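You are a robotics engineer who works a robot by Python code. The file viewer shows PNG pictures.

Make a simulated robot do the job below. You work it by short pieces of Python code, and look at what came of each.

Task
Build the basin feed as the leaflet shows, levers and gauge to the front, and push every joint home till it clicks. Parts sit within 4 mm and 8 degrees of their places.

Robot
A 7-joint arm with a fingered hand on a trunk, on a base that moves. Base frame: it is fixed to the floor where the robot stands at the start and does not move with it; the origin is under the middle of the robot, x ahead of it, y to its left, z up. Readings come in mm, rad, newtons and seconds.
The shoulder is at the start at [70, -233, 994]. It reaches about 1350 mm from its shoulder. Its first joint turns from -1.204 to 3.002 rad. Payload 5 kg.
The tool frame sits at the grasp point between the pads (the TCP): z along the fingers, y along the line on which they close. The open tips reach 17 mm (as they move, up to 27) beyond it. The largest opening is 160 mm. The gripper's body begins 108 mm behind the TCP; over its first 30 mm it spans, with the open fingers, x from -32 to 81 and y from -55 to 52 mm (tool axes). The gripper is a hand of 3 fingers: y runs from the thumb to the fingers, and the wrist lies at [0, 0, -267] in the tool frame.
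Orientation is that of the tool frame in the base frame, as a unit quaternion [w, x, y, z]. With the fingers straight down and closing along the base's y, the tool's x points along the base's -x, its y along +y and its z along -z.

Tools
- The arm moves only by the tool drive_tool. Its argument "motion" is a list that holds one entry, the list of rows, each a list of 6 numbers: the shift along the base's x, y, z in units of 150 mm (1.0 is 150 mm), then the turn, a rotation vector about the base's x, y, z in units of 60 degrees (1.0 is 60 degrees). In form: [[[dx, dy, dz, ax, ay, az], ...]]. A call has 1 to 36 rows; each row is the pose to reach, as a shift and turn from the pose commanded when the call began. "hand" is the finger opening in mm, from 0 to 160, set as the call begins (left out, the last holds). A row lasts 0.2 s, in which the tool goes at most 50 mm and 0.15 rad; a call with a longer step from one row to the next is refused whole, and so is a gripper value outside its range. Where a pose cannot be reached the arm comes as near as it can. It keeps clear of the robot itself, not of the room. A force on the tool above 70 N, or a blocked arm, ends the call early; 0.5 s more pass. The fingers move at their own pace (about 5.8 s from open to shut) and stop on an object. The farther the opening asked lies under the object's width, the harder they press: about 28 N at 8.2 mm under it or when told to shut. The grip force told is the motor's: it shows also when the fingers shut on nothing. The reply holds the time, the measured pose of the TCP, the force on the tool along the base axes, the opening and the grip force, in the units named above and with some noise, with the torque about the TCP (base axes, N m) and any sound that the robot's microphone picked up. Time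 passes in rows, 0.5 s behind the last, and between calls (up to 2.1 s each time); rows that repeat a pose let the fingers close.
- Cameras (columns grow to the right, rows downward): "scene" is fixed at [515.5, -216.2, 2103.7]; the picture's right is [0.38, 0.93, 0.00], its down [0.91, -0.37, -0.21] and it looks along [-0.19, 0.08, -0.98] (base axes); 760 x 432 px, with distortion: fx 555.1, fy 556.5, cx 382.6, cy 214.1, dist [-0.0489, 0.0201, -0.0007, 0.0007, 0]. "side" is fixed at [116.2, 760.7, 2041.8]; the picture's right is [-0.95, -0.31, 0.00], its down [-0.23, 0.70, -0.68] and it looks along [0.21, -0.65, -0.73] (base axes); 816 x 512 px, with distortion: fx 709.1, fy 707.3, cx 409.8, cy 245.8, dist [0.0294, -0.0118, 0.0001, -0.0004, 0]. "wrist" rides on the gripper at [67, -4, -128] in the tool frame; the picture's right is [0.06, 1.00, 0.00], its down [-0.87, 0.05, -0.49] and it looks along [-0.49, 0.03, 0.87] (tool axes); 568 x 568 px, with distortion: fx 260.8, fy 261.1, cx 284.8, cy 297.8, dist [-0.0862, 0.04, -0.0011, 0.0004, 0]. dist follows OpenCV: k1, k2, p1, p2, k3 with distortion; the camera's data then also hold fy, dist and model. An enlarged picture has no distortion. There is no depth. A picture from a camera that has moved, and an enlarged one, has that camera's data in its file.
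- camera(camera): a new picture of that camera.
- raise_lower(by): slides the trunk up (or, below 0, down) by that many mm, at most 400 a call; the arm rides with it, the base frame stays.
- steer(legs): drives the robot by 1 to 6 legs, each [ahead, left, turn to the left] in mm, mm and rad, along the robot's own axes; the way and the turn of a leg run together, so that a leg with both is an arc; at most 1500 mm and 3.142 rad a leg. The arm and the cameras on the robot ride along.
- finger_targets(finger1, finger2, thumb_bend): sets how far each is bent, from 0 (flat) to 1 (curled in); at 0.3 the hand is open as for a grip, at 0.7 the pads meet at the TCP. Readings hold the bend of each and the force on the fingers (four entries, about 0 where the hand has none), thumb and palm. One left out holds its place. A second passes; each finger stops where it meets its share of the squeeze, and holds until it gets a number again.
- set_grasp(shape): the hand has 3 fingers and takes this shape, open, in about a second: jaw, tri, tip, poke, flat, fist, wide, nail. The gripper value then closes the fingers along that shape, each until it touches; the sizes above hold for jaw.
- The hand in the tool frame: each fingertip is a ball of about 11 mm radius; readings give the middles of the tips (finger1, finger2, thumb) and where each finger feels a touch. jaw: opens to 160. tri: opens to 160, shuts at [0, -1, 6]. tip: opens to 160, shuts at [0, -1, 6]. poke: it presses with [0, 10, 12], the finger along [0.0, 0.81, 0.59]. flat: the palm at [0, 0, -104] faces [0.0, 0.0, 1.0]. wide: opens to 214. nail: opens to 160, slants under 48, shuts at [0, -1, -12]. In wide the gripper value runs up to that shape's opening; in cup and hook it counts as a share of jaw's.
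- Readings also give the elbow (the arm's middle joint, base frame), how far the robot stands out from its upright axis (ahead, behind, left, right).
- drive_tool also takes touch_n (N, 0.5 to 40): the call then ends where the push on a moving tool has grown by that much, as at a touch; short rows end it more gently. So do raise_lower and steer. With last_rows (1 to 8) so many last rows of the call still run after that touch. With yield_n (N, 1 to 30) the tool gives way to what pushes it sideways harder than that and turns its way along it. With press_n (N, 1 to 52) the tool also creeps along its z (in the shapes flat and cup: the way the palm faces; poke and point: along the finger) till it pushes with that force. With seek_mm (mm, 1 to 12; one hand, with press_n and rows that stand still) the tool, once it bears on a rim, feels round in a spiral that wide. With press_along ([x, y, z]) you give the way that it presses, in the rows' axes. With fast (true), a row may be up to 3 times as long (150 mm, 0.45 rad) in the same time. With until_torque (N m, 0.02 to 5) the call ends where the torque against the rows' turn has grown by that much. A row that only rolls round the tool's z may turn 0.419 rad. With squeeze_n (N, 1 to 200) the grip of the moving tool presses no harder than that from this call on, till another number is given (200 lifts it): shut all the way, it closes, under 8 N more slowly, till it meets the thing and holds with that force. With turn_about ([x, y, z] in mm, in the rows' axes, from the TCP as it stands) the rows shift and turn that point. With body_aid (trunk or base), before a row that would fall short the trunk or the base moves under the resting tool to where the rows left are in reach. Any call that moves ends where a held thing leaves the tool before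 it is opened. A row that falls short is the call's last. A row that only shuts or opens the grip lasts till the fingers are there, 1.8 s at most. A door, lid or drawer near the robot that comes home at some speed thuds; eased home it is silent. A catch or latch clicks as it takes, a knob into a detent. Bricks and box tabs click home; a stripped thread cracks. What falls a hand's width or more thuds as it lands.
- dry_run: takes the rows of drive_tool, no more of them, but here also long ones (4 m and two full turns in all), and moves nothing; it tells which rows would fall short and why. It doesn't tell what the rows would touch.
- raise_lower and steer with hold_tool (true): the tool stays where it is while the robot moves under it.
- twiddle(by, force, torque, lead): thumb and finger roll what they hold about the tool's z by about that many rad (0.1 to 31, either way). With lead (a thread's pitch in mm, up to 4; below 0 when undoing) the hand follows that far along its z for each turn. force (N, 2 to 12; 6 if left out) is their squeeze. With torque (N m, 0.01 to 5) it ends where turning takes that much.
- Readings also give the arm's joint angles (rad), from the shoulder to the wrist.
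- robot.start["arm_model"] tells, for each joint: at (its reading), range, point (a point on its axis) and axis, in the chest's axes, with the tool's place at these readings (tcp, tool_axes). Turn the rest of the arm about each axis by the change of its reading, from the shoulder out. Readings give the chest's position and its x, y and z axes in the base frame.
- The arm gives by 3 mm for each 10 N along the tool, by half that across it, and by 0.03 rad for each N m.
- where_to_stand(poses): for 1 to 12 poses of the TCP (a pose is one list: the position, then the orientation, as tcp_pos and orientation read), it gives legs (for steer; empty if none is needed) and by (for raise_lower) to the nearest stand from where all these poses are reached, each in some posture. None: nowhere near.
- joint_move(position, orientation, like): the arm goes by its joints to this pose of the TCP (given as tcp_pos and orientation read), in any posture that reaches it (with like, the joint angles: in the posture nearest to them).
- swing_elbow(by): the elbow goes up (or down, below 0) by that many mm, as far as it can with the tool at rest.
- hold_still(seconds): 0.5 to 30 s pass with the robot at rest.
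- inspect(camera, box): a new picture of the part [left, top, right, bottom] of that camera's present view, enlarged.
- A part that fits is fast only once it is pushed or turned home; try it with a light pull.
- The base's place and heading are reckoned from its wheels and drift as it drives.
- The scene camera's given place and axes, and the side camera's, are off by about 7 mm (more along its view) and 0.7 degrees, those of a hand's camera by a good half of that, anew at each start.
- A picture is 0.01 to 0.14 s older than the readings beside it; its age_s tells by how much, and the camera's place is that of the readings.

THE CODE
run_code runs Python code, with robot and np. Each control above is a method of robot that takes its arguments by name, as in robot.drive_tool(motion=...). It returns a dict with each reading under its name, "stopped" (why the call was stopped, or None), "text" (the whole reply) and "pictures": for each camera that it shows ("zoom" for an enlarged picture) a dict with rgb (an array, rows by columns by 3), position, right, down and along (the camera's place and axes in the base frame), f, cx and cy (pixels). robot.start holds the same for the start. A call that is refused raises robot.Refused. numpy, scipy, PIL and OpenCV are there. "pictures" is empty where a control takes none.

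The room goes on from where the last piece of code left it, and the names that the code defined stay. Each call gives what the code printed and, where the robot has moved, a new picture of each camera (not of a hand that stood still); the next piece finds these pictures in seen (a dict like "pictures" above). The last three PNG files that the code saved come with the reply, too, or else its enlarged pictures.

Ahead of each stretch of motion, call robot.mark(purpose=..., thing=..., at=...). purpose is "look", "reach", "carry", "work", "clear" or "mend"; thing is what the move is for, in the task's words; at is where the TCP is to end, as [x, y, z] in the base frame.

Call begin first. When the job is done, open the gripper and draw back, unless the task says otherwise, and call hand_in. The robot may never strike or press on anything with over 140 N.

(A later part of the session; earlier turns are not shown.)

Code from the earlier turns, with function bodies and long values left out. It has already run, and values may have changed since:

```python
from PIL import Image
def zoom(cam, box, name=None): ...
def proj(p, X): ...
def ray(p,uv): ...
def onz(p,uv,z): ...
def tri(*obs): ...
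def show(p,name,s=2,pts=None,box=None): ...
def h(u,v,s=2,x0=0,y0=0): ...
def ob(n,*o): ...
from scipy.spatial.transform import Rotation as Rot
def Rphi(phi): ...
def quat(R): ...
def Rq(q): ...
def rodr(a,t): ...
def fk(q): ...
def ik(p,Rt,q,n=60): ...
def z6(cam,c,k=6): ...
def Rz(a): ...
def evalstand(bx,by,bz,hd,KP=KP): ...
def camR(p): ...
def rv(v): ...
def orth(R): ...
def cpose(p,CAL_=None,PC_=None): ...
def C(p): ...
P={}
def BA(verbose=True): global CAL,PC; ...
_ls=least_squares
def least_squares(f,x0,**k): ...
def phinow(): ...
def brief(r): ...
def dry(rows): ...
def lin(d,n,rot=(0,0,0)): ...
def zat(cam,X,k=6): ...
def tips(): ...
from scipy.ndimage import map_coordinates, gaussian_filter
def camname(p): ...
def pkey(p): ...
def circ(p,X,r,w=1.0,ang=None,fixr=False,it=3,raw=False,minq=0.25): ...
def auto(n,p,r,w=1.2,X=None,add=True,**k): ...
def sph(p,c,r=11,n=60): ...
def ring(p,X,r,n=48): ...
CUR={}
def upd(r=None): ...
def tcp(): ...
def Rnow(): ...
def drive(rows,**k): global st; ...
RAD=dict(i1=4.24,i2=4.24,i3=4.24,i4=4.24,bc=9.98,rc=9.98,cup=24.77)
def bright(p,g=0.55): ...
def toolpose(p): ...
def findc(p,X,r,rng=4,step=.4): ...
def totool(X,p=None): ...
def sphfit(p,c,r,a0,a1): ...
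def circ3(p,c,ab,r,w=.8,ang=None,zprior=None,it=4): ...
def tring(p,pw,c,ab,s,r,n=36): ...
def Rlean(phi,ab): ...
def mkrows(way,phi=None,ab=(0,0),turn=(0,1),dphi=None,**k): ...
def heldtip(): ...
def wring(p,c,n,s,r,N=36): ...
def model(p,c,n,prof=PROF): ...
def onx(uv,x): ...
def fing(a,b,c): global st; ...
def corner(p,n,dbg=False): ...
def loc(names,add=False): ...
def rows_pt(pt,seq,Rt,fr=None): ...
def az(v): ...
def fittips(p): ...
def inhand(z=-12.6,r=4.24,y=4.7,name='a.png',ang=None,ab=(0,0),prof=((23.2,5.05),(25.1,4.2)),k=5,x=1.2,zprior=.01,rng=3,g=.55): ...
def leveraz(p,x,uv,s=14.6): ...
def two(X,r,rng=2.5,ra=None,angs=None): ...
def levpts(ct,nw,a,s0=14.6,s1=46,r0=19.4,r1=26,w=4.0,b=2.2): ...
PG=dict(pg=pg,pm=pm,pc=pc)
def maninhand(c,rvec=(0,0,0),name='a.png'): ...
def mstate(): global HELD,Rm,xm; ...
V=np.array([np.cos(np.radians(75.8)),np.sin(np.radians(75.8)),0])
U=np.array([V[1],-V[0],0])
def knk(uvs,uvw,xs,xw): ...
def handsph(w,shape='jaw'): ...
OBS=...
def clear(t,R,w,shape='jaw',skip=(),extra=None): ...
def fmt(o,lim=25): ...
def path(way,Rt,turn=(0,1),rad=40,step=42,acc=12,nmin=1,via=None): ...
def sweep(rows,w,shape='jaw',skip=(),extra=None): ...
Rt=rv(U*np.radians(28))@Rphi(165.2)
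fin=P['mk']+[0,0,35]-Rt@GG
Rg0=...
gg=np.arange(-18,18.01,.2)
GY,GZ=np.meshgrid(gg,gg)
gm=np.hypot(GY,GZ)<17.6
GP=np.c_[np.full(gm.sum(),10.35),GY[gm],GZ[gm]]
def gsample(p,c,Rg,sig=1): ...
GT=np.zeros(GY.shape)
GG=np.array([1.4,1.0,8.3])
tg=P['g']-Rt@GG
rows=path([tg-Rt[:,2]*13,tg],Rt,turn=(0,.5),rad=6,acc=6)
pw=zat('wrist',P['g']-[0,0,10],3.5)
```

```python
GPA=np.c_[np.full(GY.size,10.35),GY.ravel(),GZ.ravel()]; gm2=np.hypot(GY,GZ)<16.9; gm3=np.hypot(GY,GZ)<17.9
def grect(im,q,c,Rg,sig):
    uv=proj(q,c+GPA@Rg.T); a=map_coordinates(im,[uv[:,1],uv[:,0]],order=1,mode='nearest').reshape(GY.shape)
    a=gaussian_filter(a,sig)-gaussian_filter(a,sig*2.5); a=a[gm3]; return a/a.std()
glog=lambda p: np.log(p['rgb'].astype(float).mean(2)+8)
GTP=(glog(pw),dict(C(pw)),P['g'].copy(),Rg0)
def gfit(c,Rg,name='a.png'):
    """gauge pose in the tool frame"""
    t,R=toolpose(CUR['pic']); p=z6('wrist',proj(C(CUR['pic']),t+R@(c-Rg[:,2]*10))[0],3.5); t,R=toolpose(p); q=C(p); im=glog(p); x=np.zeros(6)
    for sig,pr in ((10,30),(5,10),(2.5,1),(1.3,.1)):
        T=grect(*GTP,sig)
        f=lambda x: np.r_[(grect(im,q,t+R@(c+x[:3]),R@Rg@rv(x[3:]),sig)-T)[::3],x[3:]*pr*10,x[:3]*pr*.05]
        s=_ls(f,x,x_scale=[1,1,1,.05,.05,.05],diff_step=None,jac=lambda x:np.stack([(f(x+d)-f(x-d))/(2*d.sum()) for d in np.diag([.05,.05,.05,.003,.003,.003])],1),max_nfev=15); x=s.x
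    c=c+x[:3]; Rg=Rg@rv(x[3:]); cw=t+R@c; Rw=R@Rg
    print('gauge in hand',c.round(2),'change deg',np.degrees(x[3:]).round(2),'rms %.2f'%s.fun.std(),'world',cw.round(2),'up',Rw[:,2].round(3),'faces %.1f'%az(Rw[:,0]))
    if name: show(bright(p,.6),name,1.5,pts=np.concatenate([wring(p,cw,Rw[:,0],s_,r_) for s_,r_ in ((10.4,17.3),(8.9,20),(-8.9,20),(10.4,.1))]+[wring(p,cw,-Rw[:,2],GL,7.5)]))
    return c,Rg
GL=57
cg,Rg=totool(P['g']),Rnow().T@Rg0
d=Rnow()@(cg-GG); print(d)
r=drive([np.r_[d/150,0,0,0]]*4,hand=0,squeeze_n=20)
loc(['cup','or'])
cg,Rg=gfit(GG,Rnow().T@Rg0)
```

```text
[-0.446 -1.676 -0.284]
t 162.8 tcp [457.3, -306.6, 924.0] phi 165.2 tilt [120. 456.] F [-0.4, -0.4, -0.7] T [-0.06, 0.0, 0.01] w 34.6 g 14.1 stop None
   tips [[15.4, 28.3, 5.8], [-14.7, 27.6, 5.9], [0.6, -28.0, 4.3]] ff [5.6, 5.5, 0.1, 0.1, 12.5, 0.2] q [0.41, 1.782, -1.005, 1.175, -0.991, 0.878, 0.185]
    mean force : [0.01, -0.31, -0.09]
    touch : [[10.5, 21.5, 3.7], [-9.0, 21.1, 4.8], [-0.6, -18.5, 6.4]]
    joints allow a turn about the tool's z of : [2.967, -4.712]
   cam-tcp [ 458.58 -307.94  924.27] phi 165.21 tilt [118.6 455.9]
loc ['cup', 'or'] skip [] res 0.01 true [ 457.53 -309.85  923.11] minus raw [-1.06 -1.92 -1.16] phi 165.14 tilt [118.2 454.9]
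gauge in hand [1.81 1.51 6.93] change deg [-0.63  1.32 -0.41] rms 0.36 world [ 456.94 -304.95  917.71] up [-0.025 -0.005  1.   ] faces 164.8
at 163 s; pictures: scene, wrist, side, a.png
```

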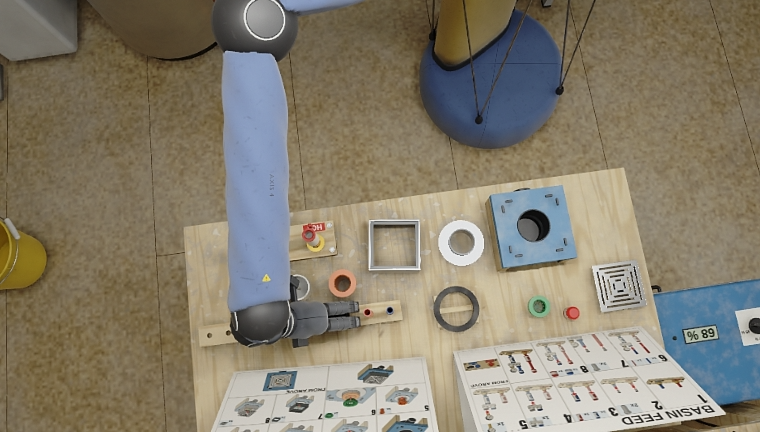

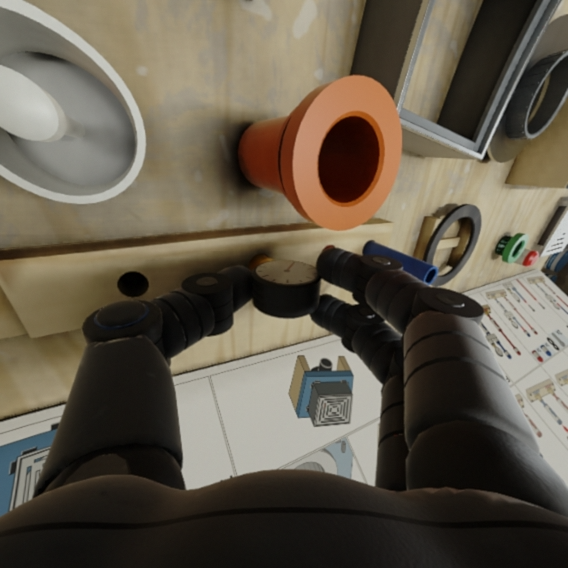

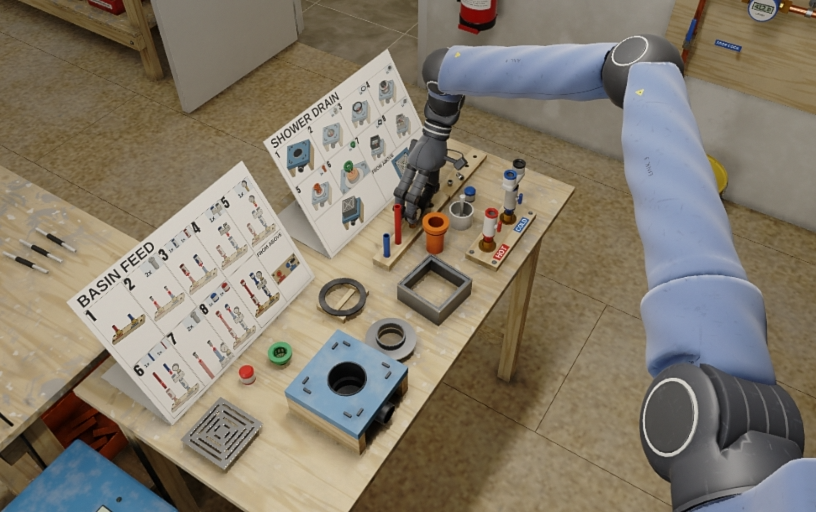

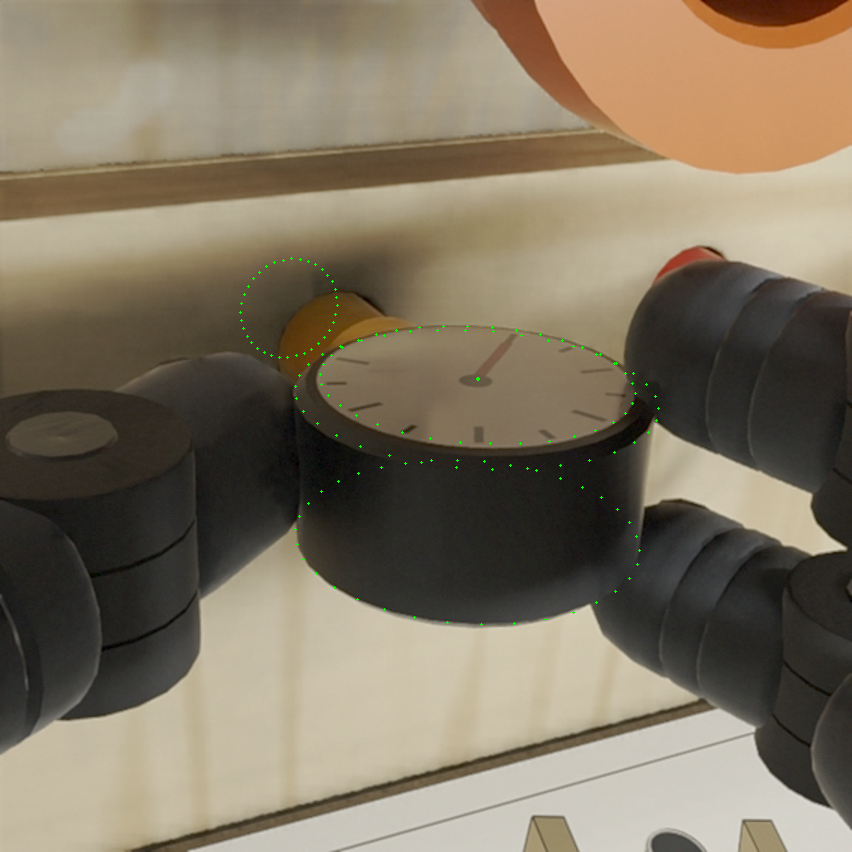

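```python
RGF=np.c_[-U,-V,[0,0,1.]]; TOP=P['mk'].copy()
Rt=RGF@Rg.T; tip=cg-Rg[:,2]*GL; tgt=TOP+[0,0,10]-Rt@tip; p0=tcp()
rows=path([p0+[0,0,110],tgt+[60,25,22],tgt+[0,0,14],tgt],Rt,turn=(.2,.9),rad=[70,40,12],acc=10)
ext=np.array([np.r_[cg-Rg[:,2]*s,7.5] for s in (30,40,GL-5)]+[np.r_[cg,21]])
sweep(rows,35,extra=ext); dry(rows)
robot.mark(purpose='carry',thing='gauge',at=[float(v) for v in tgt-[0,0,32]])
r=drive(rows)
def gstate(sock=False):
    global cg,Rg
    loc(['cl','hl','cup','bc','i4','or','rvt'])
    cg,Rg=gfit(cg,Rg); t,R=tcp(),Rnow(); cw=t+R@cg; Rw=R@Rg; print('tip-top',cw-Rw[:,2]*GL-TOP)
    ps=zat('side',TOP+[0,0,30],6)
    show(bright(ps,.7),'b.png',3,pts=np.concatenate([wring(ps,cw,Rw[:,0],10.4,17.3),wring(ps,cw,-Rw[:,2],GL,7.5),ring(ps,P['mk'],14),ring(ps,P['mb'],14)]),box=(280,100,540,420))
gstate()
```

```text
13 rows, clearances {'rack': -7.5, 'table': 2.7, 'mk': 7.5, 'rp': 11.2, 'or': 14.9, 'mb': 24.5}
13 every row is in reach
fingertips at the last pose, as now bent (base frame): [[246.0, -391.0, 1113.0], [275.0, -399.0, 1111.0], [248.0, -444.0, 1088.0]]
t 166.6 tcp [254.7, -420.9, 1103.7] phi 166.1 tilt [ 85. 455.] F [-0.3, -0.7, -0.3] T [0.01, -0.01, 0.01] w 34.0 g 20.2 stop None
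   tips [[14.8, 27.2, 6.1], [-15.9, 26.0, 5.5], [0.6, -28.0, 4.3]] ff [8.1, 7.9, 0.0, 0.0, 17.2, 0.1] q [0.424, 2.094, -1.272, 1.171, -1.127, 1.197, -0.164]
    touch : [[11.1, 21.3, 3.7], [-9.0, 21.3, 4.9], [0.5, -18.4, 5.5]]
    joints allow a turn about the tool's z of : [3.316, -4.712]
   cam-tcp [ 254.61 -422.33 1103.73] phi 166.13 tilt [ 85.  453.8]
loc ['cl1', 'cl2', 'cl3', 'cl4', 'hl1', 'hl2', 'hl3', 'hl4', 'rvt'] skip ['cup', 'bc', 'i4', 'or'] res 0.08 true [ 254.06 -423.84 1103.73] minus raw [-0.55 -1.51 -0.  ] phi 166.14 tilt [ 83.9 453.7]
gauge in hand [1.88 1.36 6.82] change deg [-0.49 -0.87  0.49] rms 0.52 world [ 253.12 -419.12 1098.36] up [ 0.017 -0.013  1.   ] faces 166.3
tip-top [-0.028 -0.269  9.603]
at 167 s; pictures: scene, wrist, side, a.png, b.png
```

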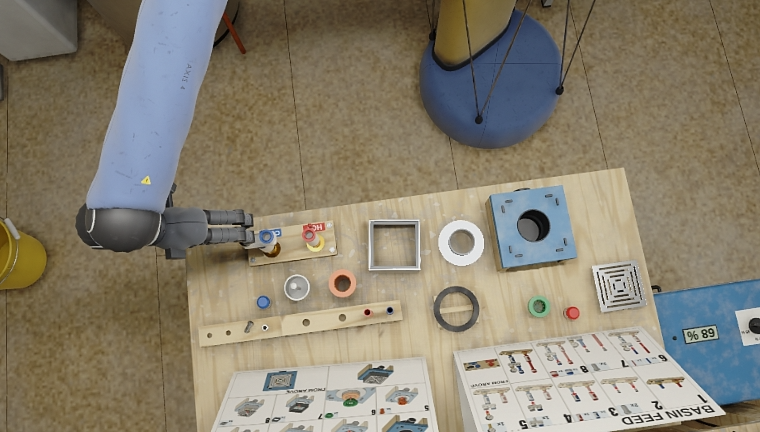

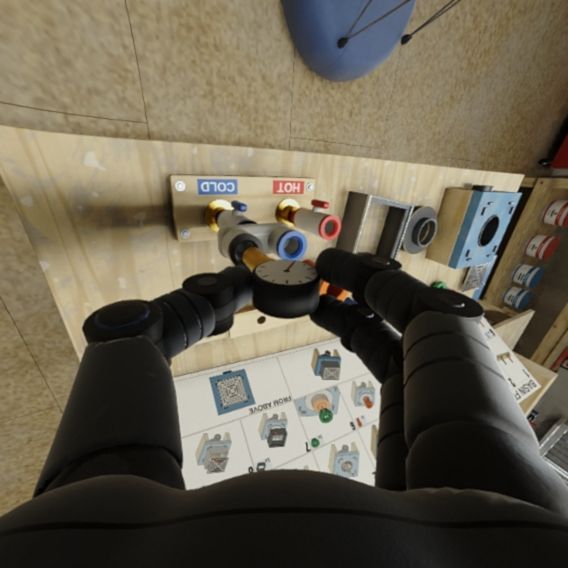

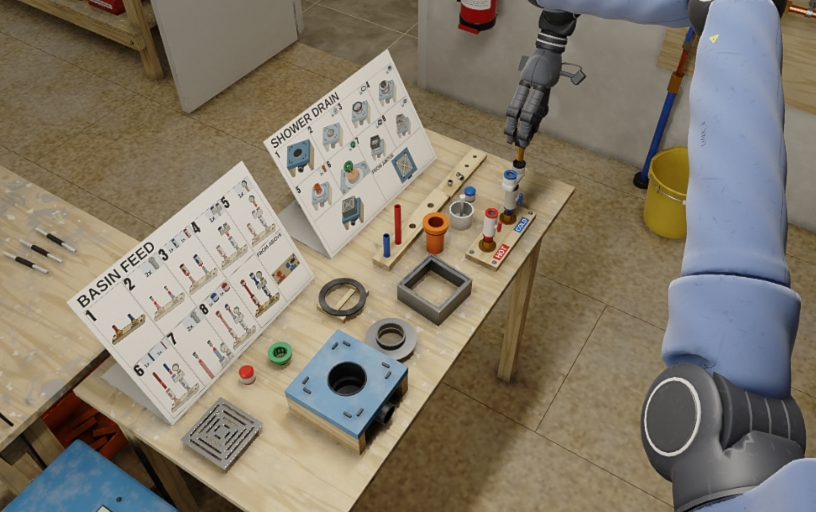

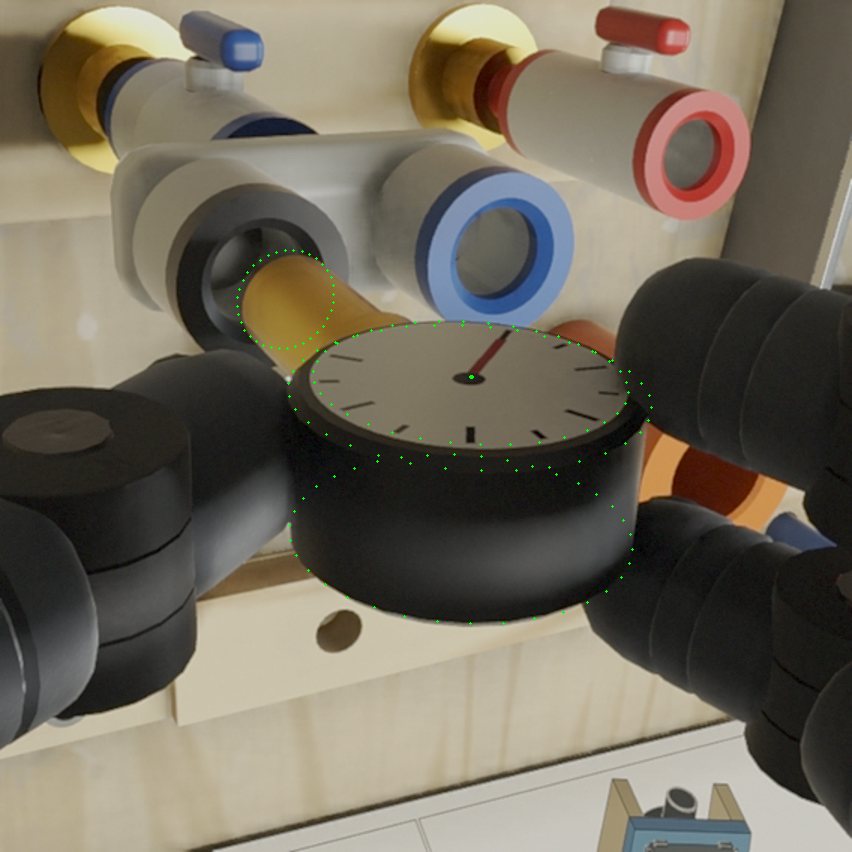

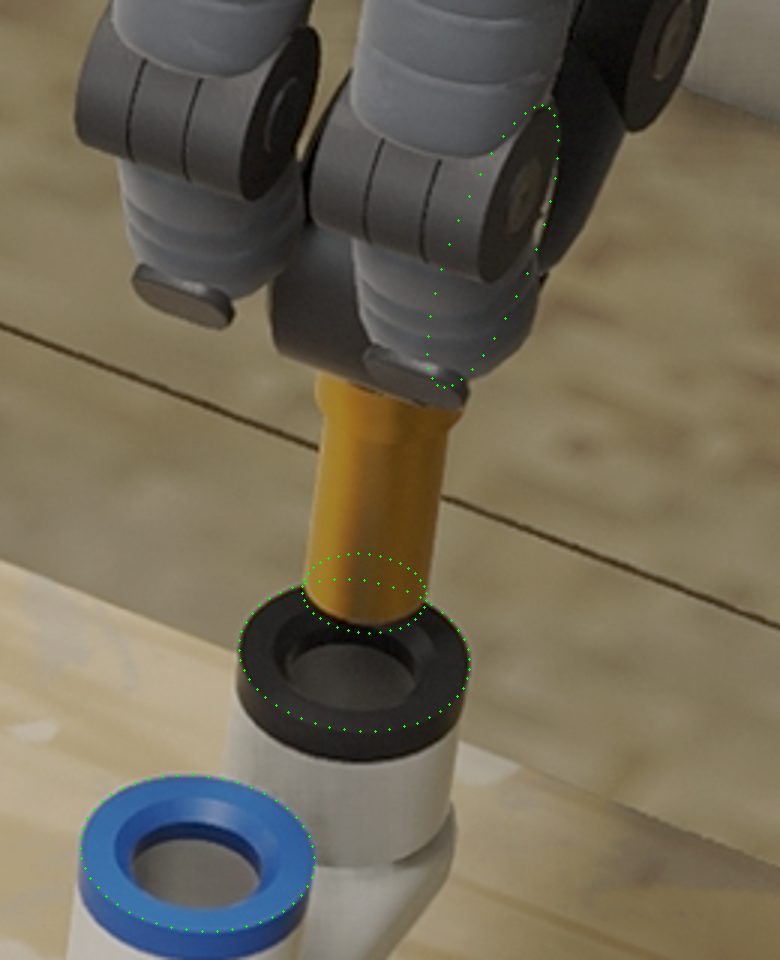

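```python
GL=56.2
Rt=RGF@Rg.T; tip=cg-Rg[:,2]*GL
robot.mark(purpose='work',thing='gauge',at=[float(v) for v in TOP+[0,0,-22]-Rt@tip])
seq=[TOP+[0,0,z] for z in (7,3,0,-3,-7,-11,-15,-17)]
r=drive(rows_pt(tip,seq,Rt,fr=[.6,1]),touch_n=6,squeeze_n=25)
dz=(tcp()+Rnow()@tip-TOP)[2]; print(dz)
if dz<-12: r=drive(lin([0,0,-22],9),touch_n=26)
gstate()
```

```text
t 168.5 tcp [252.8, -419.5, 1077.8] phi 165.7 tilt [103. 440.] F [-0.6, -0.4, -1.3] T [-0.02, -0.01, 0.03] w 34.0 g 24.8 stop None
   tips [[14.8, 27.2, 6.1], [-15.9, 26.0, 5.5], [0.6, -28.0, 4.3]] ff [10.3, 9.7, 0.0, 0.0, 21.5, 0.1] q [0.536, 2.084, -1.318, 1.206, -1.105, 1.114, -0.122]
    touch : [[10.2, 21.6, 4.1], [-9.5, 20.8, 5.2], [0.3, -19.1, 5.9]]
    joints allow a turn about the tool's z of : [3.316, -4.538]
   cam-tcp [ 253.16 -420.72 1078.02] phi 165.64 tilt [106.6 439.4]
-15.40876300876414
t 170.9 tcp [253.2, -422.5, 1068.0] phi 165.5 tilt [105. 439.] F [0.4, -0.9, 2.2] T [-0.04, 0.05, -0.02] w 35.5 g 25.3 stop stopped in row 9: the force on the tool changed by as much as was asked; the commanded pose now lies on the row's line, as far along as the tool got
   tips [[14.2, 28.8, 5.8], [-15.0, 27.7, 5.5], [0.4, -24.0, 3.1]] ff [15.3, 14.9, 0.1, 0.0, 23.2, 0.1] q [0.541, 2.072, -1.33, 1.196, -1.096, 1.114, -0.12]
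    touch : [[12.6, 23.1, 5.0], [-7.4, 22.5, 4.4], [-0.3, -15.9, 3.1]]
    joints allow a turn about the tool's z of : [3.316, -4.538]
    heard : snap
    stopped in row 9 : the force on the tool changed by as much as was asked; the commanded pose now lies on the row's line, as far along as the tool got
   cam-tcp [ 253.82 -422.69 1068.28] phi 165.58 tilt [107.2 440.2]
loc ['cl1', 'cl2', 'cl3', 'cl4', 'hl1', 'hl2', 'hl3', 'hl4', 'i4', 'rvt'] skip ['cup', 'bc', 'or'] res 0.11 true [ 252.81 -425.7  1067.82] minus raw [-1.01 -3.02 -0.46] phi 165.50 tilt [105.4 440.1]
gauge in hand [2.4  4.3  4.28] change deg [-0.08 -0.14  1.18] rms 0.51 world [ 251.91 -419.51 1065.97] up [ 0.001 -0.001  1.   ] faces 166.8
tip-top [ -0.281  -1.343 -22.004]
at 171 s; pictures: scene, wrist, side, a.png, b.png
```

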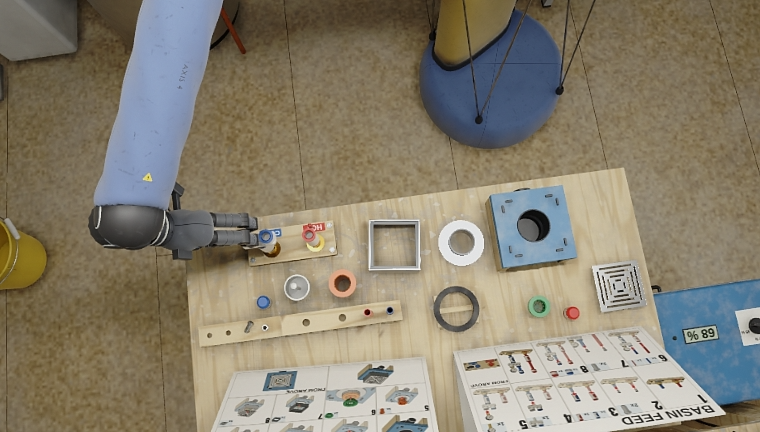

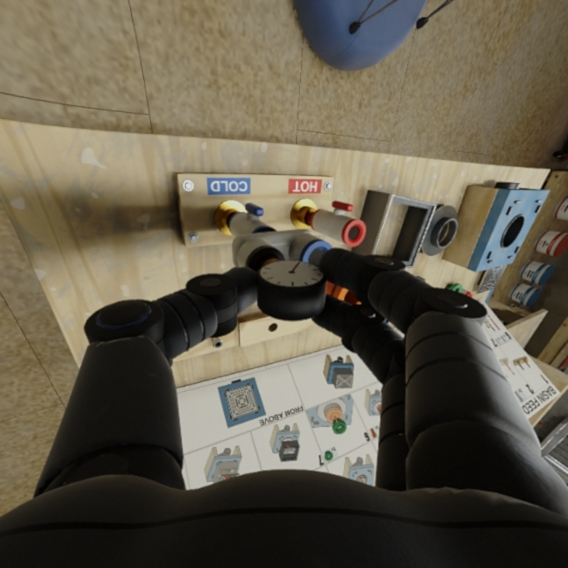

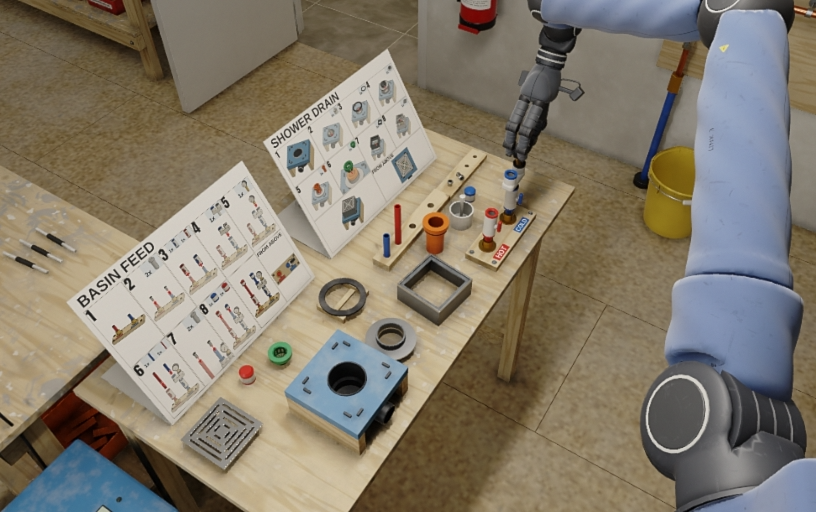

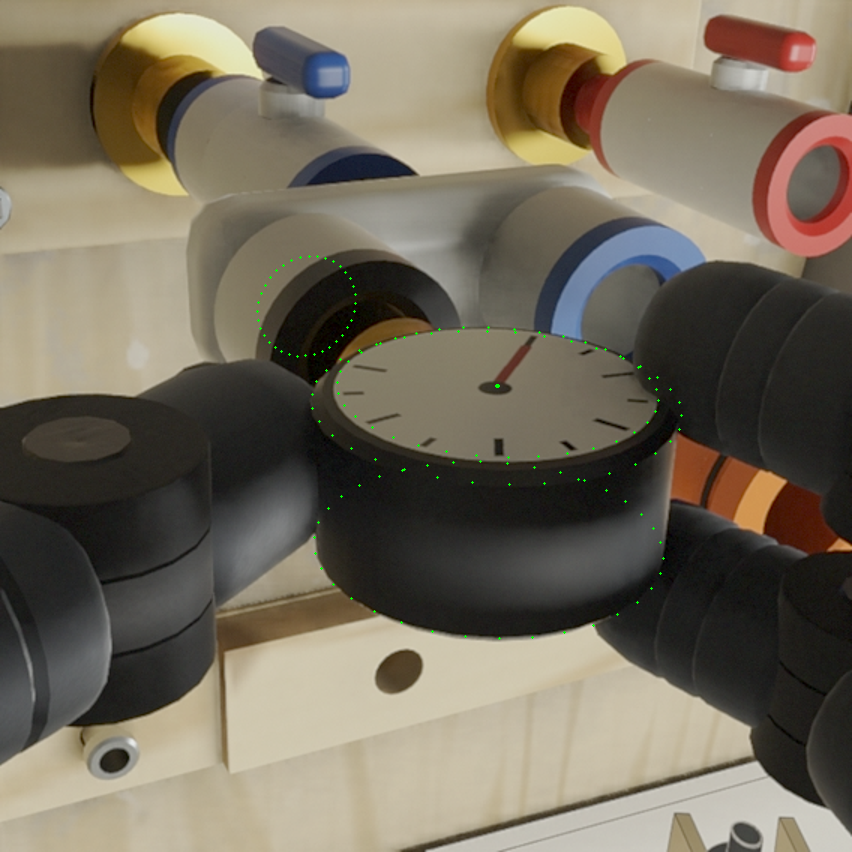

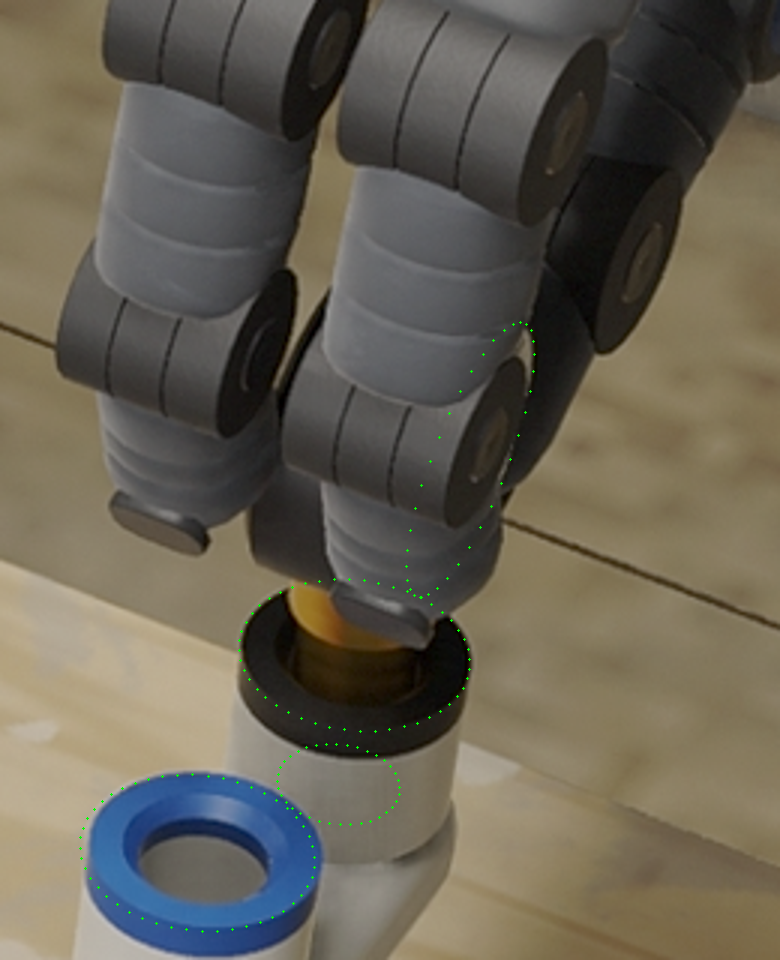

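```python
r=drive(lin([0,.5,6.5],3))
gstate()
```

```text
t 171.8 tcp [252.8, -419.6, 1070.3] phi 165.6 tilt [104. 430.] F [0.6, -1.4, -9.9] T [-0.37, 0.15, -0.02] w 33.3 g 24.6 stop None
   tips [[14.2, 28.8, 5.8], [-14.3, 25.5, 6.6], [0.4, -24.0, 3.1]] ff [14.6, 13.9, 0.0, 0.0, 24.9, 0.1] q [0.552, 2.082, -1.323, 1.218, -1.098, 1.089, -0.108]
    touch : [[11.7, 21.4, 4.1], [-7.5, 23.2, 6.3], [0.2, -16.9, 3.9]]
    joints allow a turn about the tool's z of : [3.316, -4.538]
   cam-tcp [ 254.82 -419.75 1070.35] phi 165.67 tilt [102.3 430.9]
loc ['cl1', 'cl2', 'cl3', 'cl4', 'hl1', 'hl2', 'hl3', 'hl4', 'i4', 'rvt'] skip ['cup', 'bc', 'or'] res 0.12 true [ 253.8  -421.74 1069.79] minus raw [-1.01 -1.99 -0.56] phi 165.66 tilt [101.7 431.7]
gauge in hand [2.42 3.4  5.21] change deg [0.82 0.04 0.1 ] rms 0.49 world [ 252.76 -415.94 1066.65] up [0.006 0.023 1.   ] faces 167.1
tip-top [  0.264   0.874 -21.302]
at 172 s; pictures: scene, wrist, side, a.png, b.png
```

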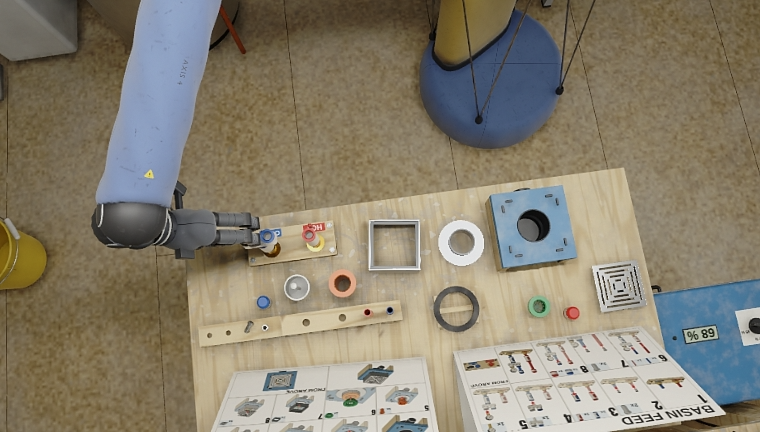

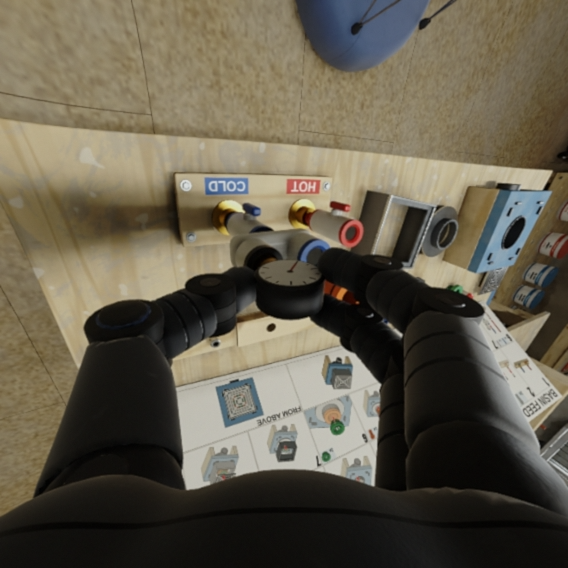

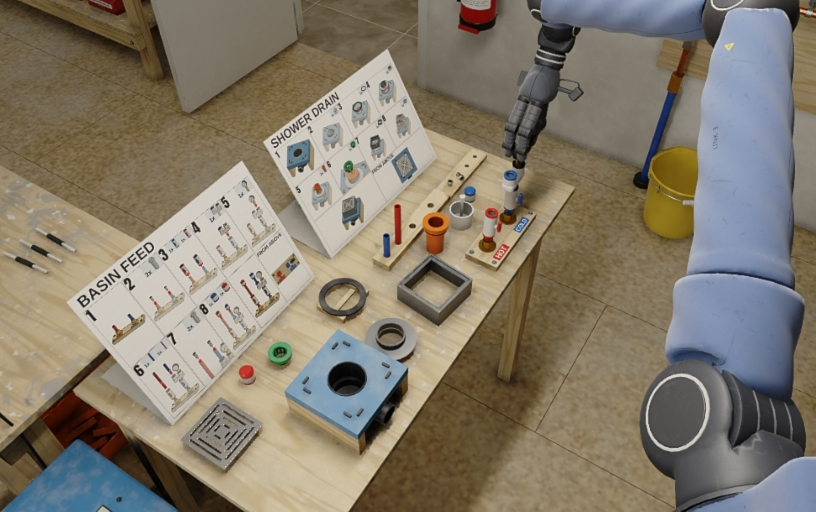

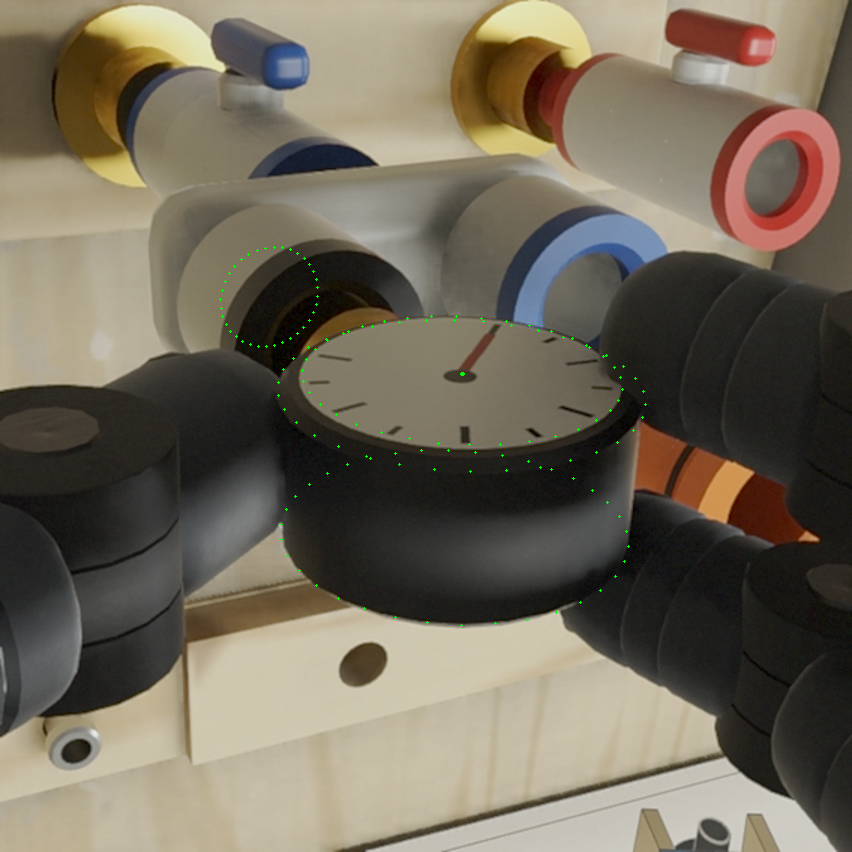

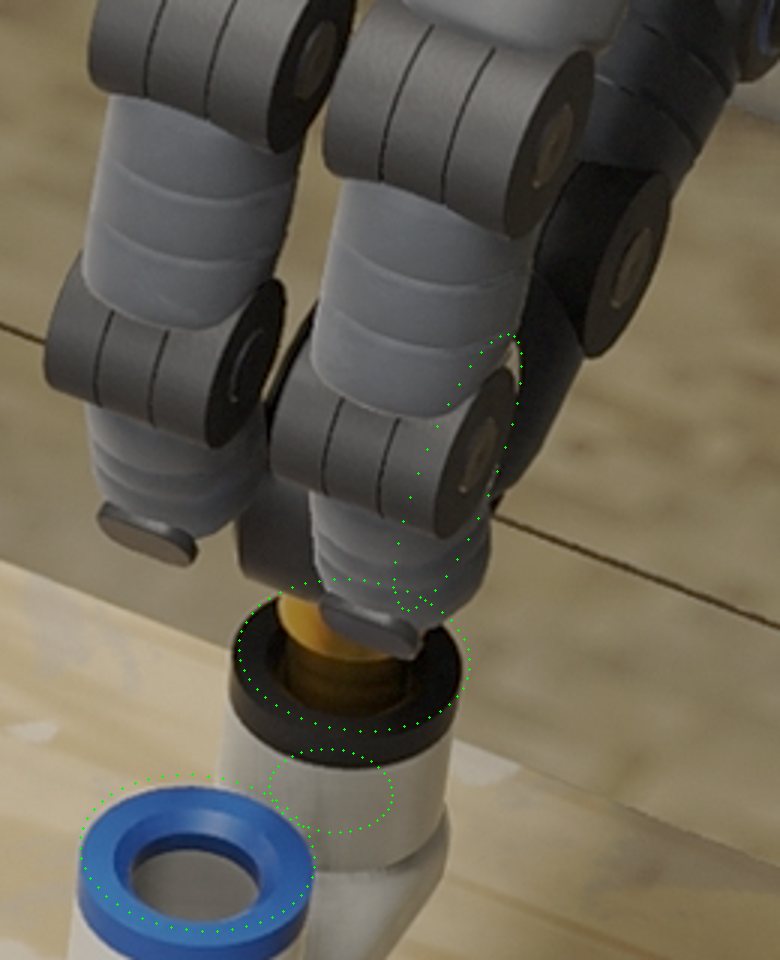

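```python
r=drive(lin([-.2,-.6,-4.7],1))
gstate()
robot.mark(purpose='clear',thing='gauge',at=[float(v) for v in tcp()-Rnow()[:,2]*45])
z_=-Rnow()[:,2]; y_=Rnow()[:,1]*2
r=drive([np.r_[(y_*f+z_*s)/150,0,0,0] for f,s in ((0,0),(1,3),(1,12),(1,28),(1,45))],hand=47)
loc(['cl','hl','cup','bc','i4','or','rvt'])
P['g0']=P['g'].copy()
GI_=np.r_[P['cold'][:2],1066]-21*V
cg2,Rg2=gfit(totool(GI_),Rnow().T@RGF); print('gauge off ideal',tcp()+Rnow()@cg2-GI_)
pw=zat('wrist',P['mb'],4); Y=circ(pw,findc(pw,P['mb'],9.9),9.9,.7); print(Y[:4]); print(two(P['mb'],9.9)-np.r_[P['cold'][:2],1031.5]-21*V)
```

```text
t 172.4 tcp [252.4, -419.5, 1069.3] phi 165.6 tilt [108. 439.] F [-0.9, -0.7, 3.4] T [-0.02, 0.04, 0.01] w 33.3 g 24.7 stop None
   tips [[14.2, 28.8, 5.8], [-14.3, 25.5, 6.6], [0.4, -24.0, 3.1]] ff [15.6, 14.3, 0.0, 0.0, 22.4, 0.0] q [0.55, 2.077, -1.33, 1.206, -1.094, 1.105, -0.115]
    touch : [[11.9, 22.4, 5.2], [-8.5, 23.2, 6.5], [0.2, -16.6, 3.7]]
    joints allow a turn about the tool's z of : [3.316, -4.538]
    heard : pop
   cam-tcp [ 254.23 -420.93 1071.76] phi 165.58 tilt [108.1 438.3]
loc ['cl1', 'cl2', 'cl3', 'cl4', 'hl1', 'hl2', 'hl3', 'hl4', 'i4', 'rvt'] skip ['cup', 'bc', 'or'] res 0.13 true [ 252.53 -422.93 1069.89] minus raw [-1.7  -2.   -1.87] phi 165.58 tilt [107.  437.9]
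gauge in hand [2.42 3.6  4.8 ] change deg [-1.16  0.8  -0.19] rms 0.48 world [ 251.51 -417.11 1067.24] up [-0.017 -0.001  1.   ] faces 166.8
tip-top [  0.337   1.038 -20.723]
t 174.8 tcp [248.8, -437.7, 1110.6] phi 165.6 tilt [108. 439.] F [-0.5, -0.5, -1.2] T [-0.02, 0.02, 0.01] w 46.8 g 0.1 stop None
   tips [[15.7, 34.0, 7.2], [-14.9, 33.8, 6.0], [0.0, -34.0, 5.3]] ff [0.0, 0.1, 0.0, 0.1, 0.1, 0.0] q [0.433, 2.098, -1.295, 1.147, -1.107, 1.208, -0.169]
    joints allow a turn about the tool's z of : [3.316, -4.712]
    heard : snap
   cam-tcp [ 248.06 -437.44 1109.93] phi 165.77 tilt [106.4 440.4]
loc ['cl1', 'cl2', 'cl3', 'cl4', 'hl1', 'hl2', 'hl3', 'hl4', 'rvt'] skip ['cup', 'bc', 'i4', 'or'] res 0.07 true [ 248.2  -439.78 1108.91] minus raw [ 0.14 -2.34 -1.02] phi 165.68 tilt [105.4 439.2]
gauge in hand [ 2.59  0.86 47.9 ] change deg [0.81 0.51 1.27] rms 0.44 world [ 250.93 -417.36 1066.58] up [-0.005  0.016  1.   ] faces 167.1
gauge off ideal [-0.848  1.529  0.585]
(array([ 260.601, -376.928, 1031.358]), np.float64(9.826757770910637), 0.041930474863260396, 0.6666666666666666)
   scene [ 260.8  -376.67 1031.36] r 9.92 inl 0.90
   side [ 260.54 -376.5  1031.36] r 9.98 inl 0.74
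  two [ 260.65 -376.74 1031.09] [0.1, 0.1]
[-1.431  1.427 -0.409]
at 175 s; pictures: scene, wrist, side, b.png, a.png
```

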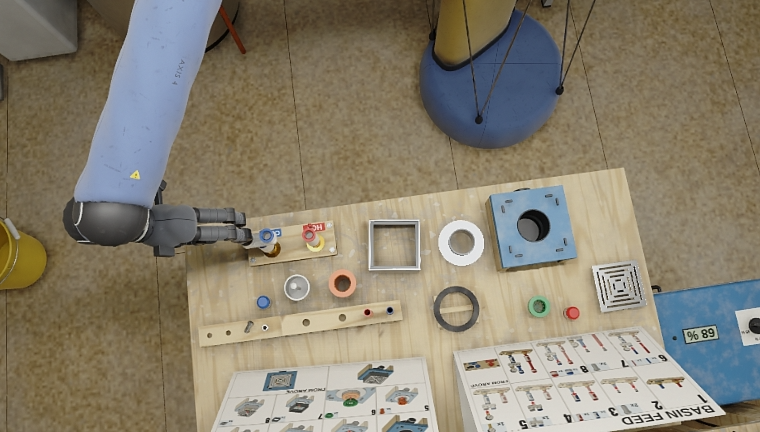

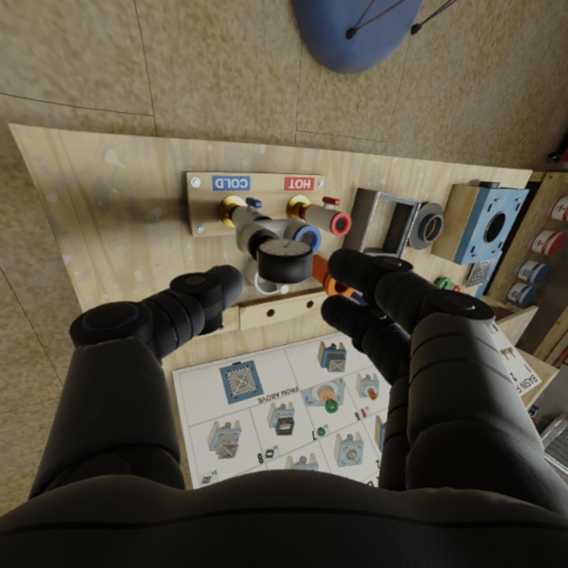

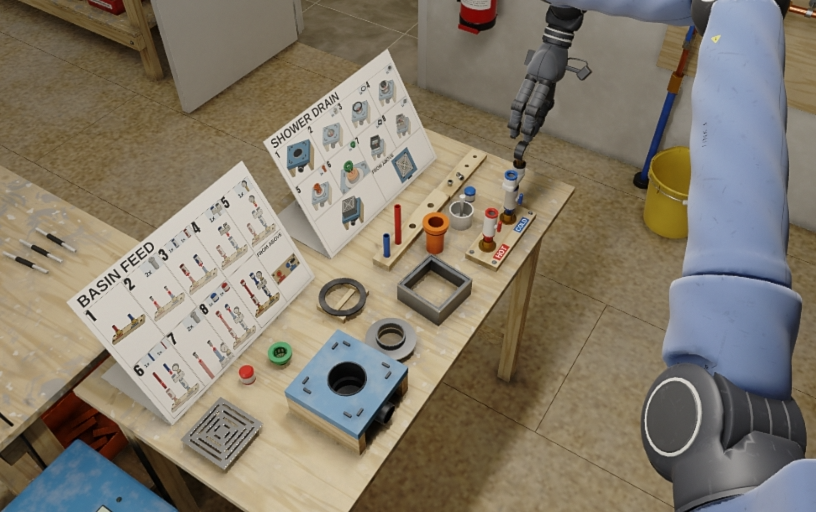

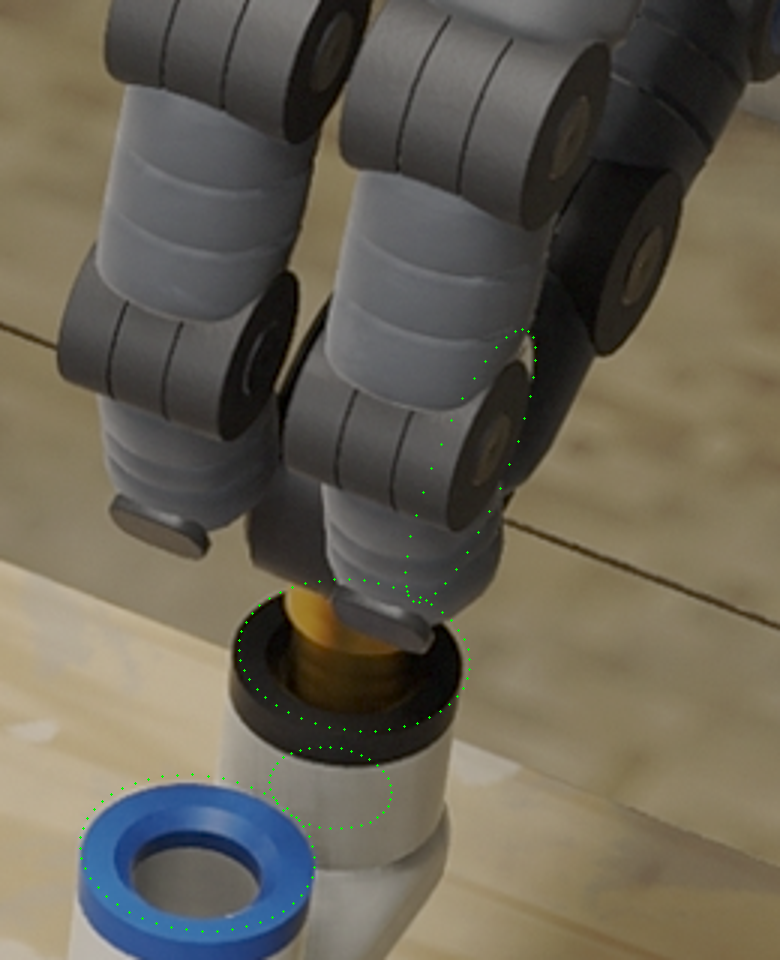

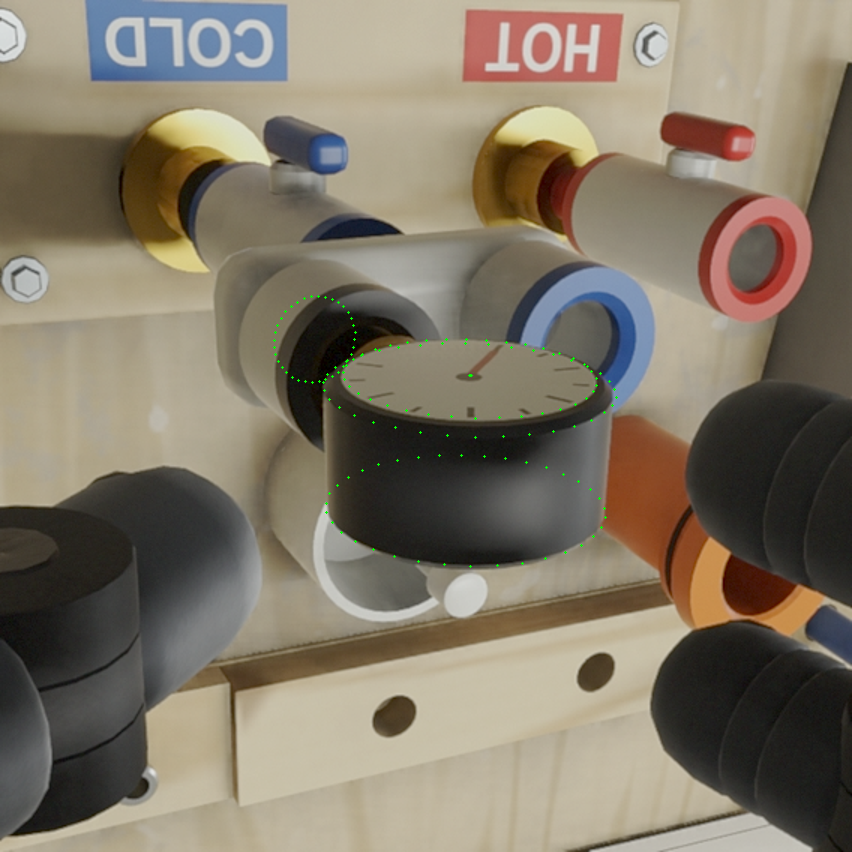

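```python
P['g']=P['g0']  # rack reference stays
P['gt']=tcp()+Rnow()@cg2; P['mb']=np.array([260.65,-376.74,1031.1]); P['mk']=np.array([251.5,-417.7,1031.9])
ps=zat('side',P['mk']+[0,0,15],6)
Y=circ(ps,P['mk'],14,1.2,ang=np.arange(30,170,3),fixr=True); print(Y[:4])
show(bright(ps,.6),'b.png',4,pts=np.concatenate([wring(ps,P['gt'],Rnow()@Rg2[:,0],10.4,17.3),wring(ps,P['gt'],Rnow()@Rg2[:,0],10.4,.1),ring(ps,P['mk'],14),ring(ps,P['mb'],14)]),box=(290,120,520,400))
_clear0=clear
def clear(t,R,w,shape='jaw',skip=(),extra=None):
    o=_clear0(t,R,w,shape,skip,extra); S=handsph(w,shape)
    if extra is not None: S=np.r_[S,extra]
    X=t+S[:,:3]@R.T-P['gt']; a=np.hypot(X@V,X[:,2])-20; b=abs(X@U)-10.4
    o['gauge']=(np.where((a<0)&(b<0),np.maximum(a,b),np.hypot(np.maximum(a,0),np.maximum(b,0)))-S[:,3]).min(); return o
OBS['mk']=(P['mk'],14); OBS['mb']=(P['mb'],14); RAD.pop('mk',None)
GPp=np.array([1.3,4.2]); Rt=Rphi(215); tg=P['rp']-Rt@np.r_[GPp,-16]
rows=path([tcp()+[45,5,22],tg+[0,0,90],tg],Rt,turn=(0.03,.8),rad=[30,45],acc=11); sweep(rows,47); sweep(rows,24); dry(rows)
```

```text
(array([ 251.199, -417.157, 1031.9  ]), 14, 0.06484916226204492, 0.44680851063829785)
13 rows, clearances {'rp': 14.9, 'bp': 17.1, 'gauge': 21.7}
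13 rows, clearances {'rp': 5.3, 'gauge': 15.3, 'bp': 17.6}
13 every row is in reach
fingertips at the last pose, as now bent (base frame): [[444.0, -229.0, 968.0], [469.0, -212.0, 968.0], [496.0, -277.0, 970.0]]
at 175 s; pictures: scene, wrist, side, b.png
```

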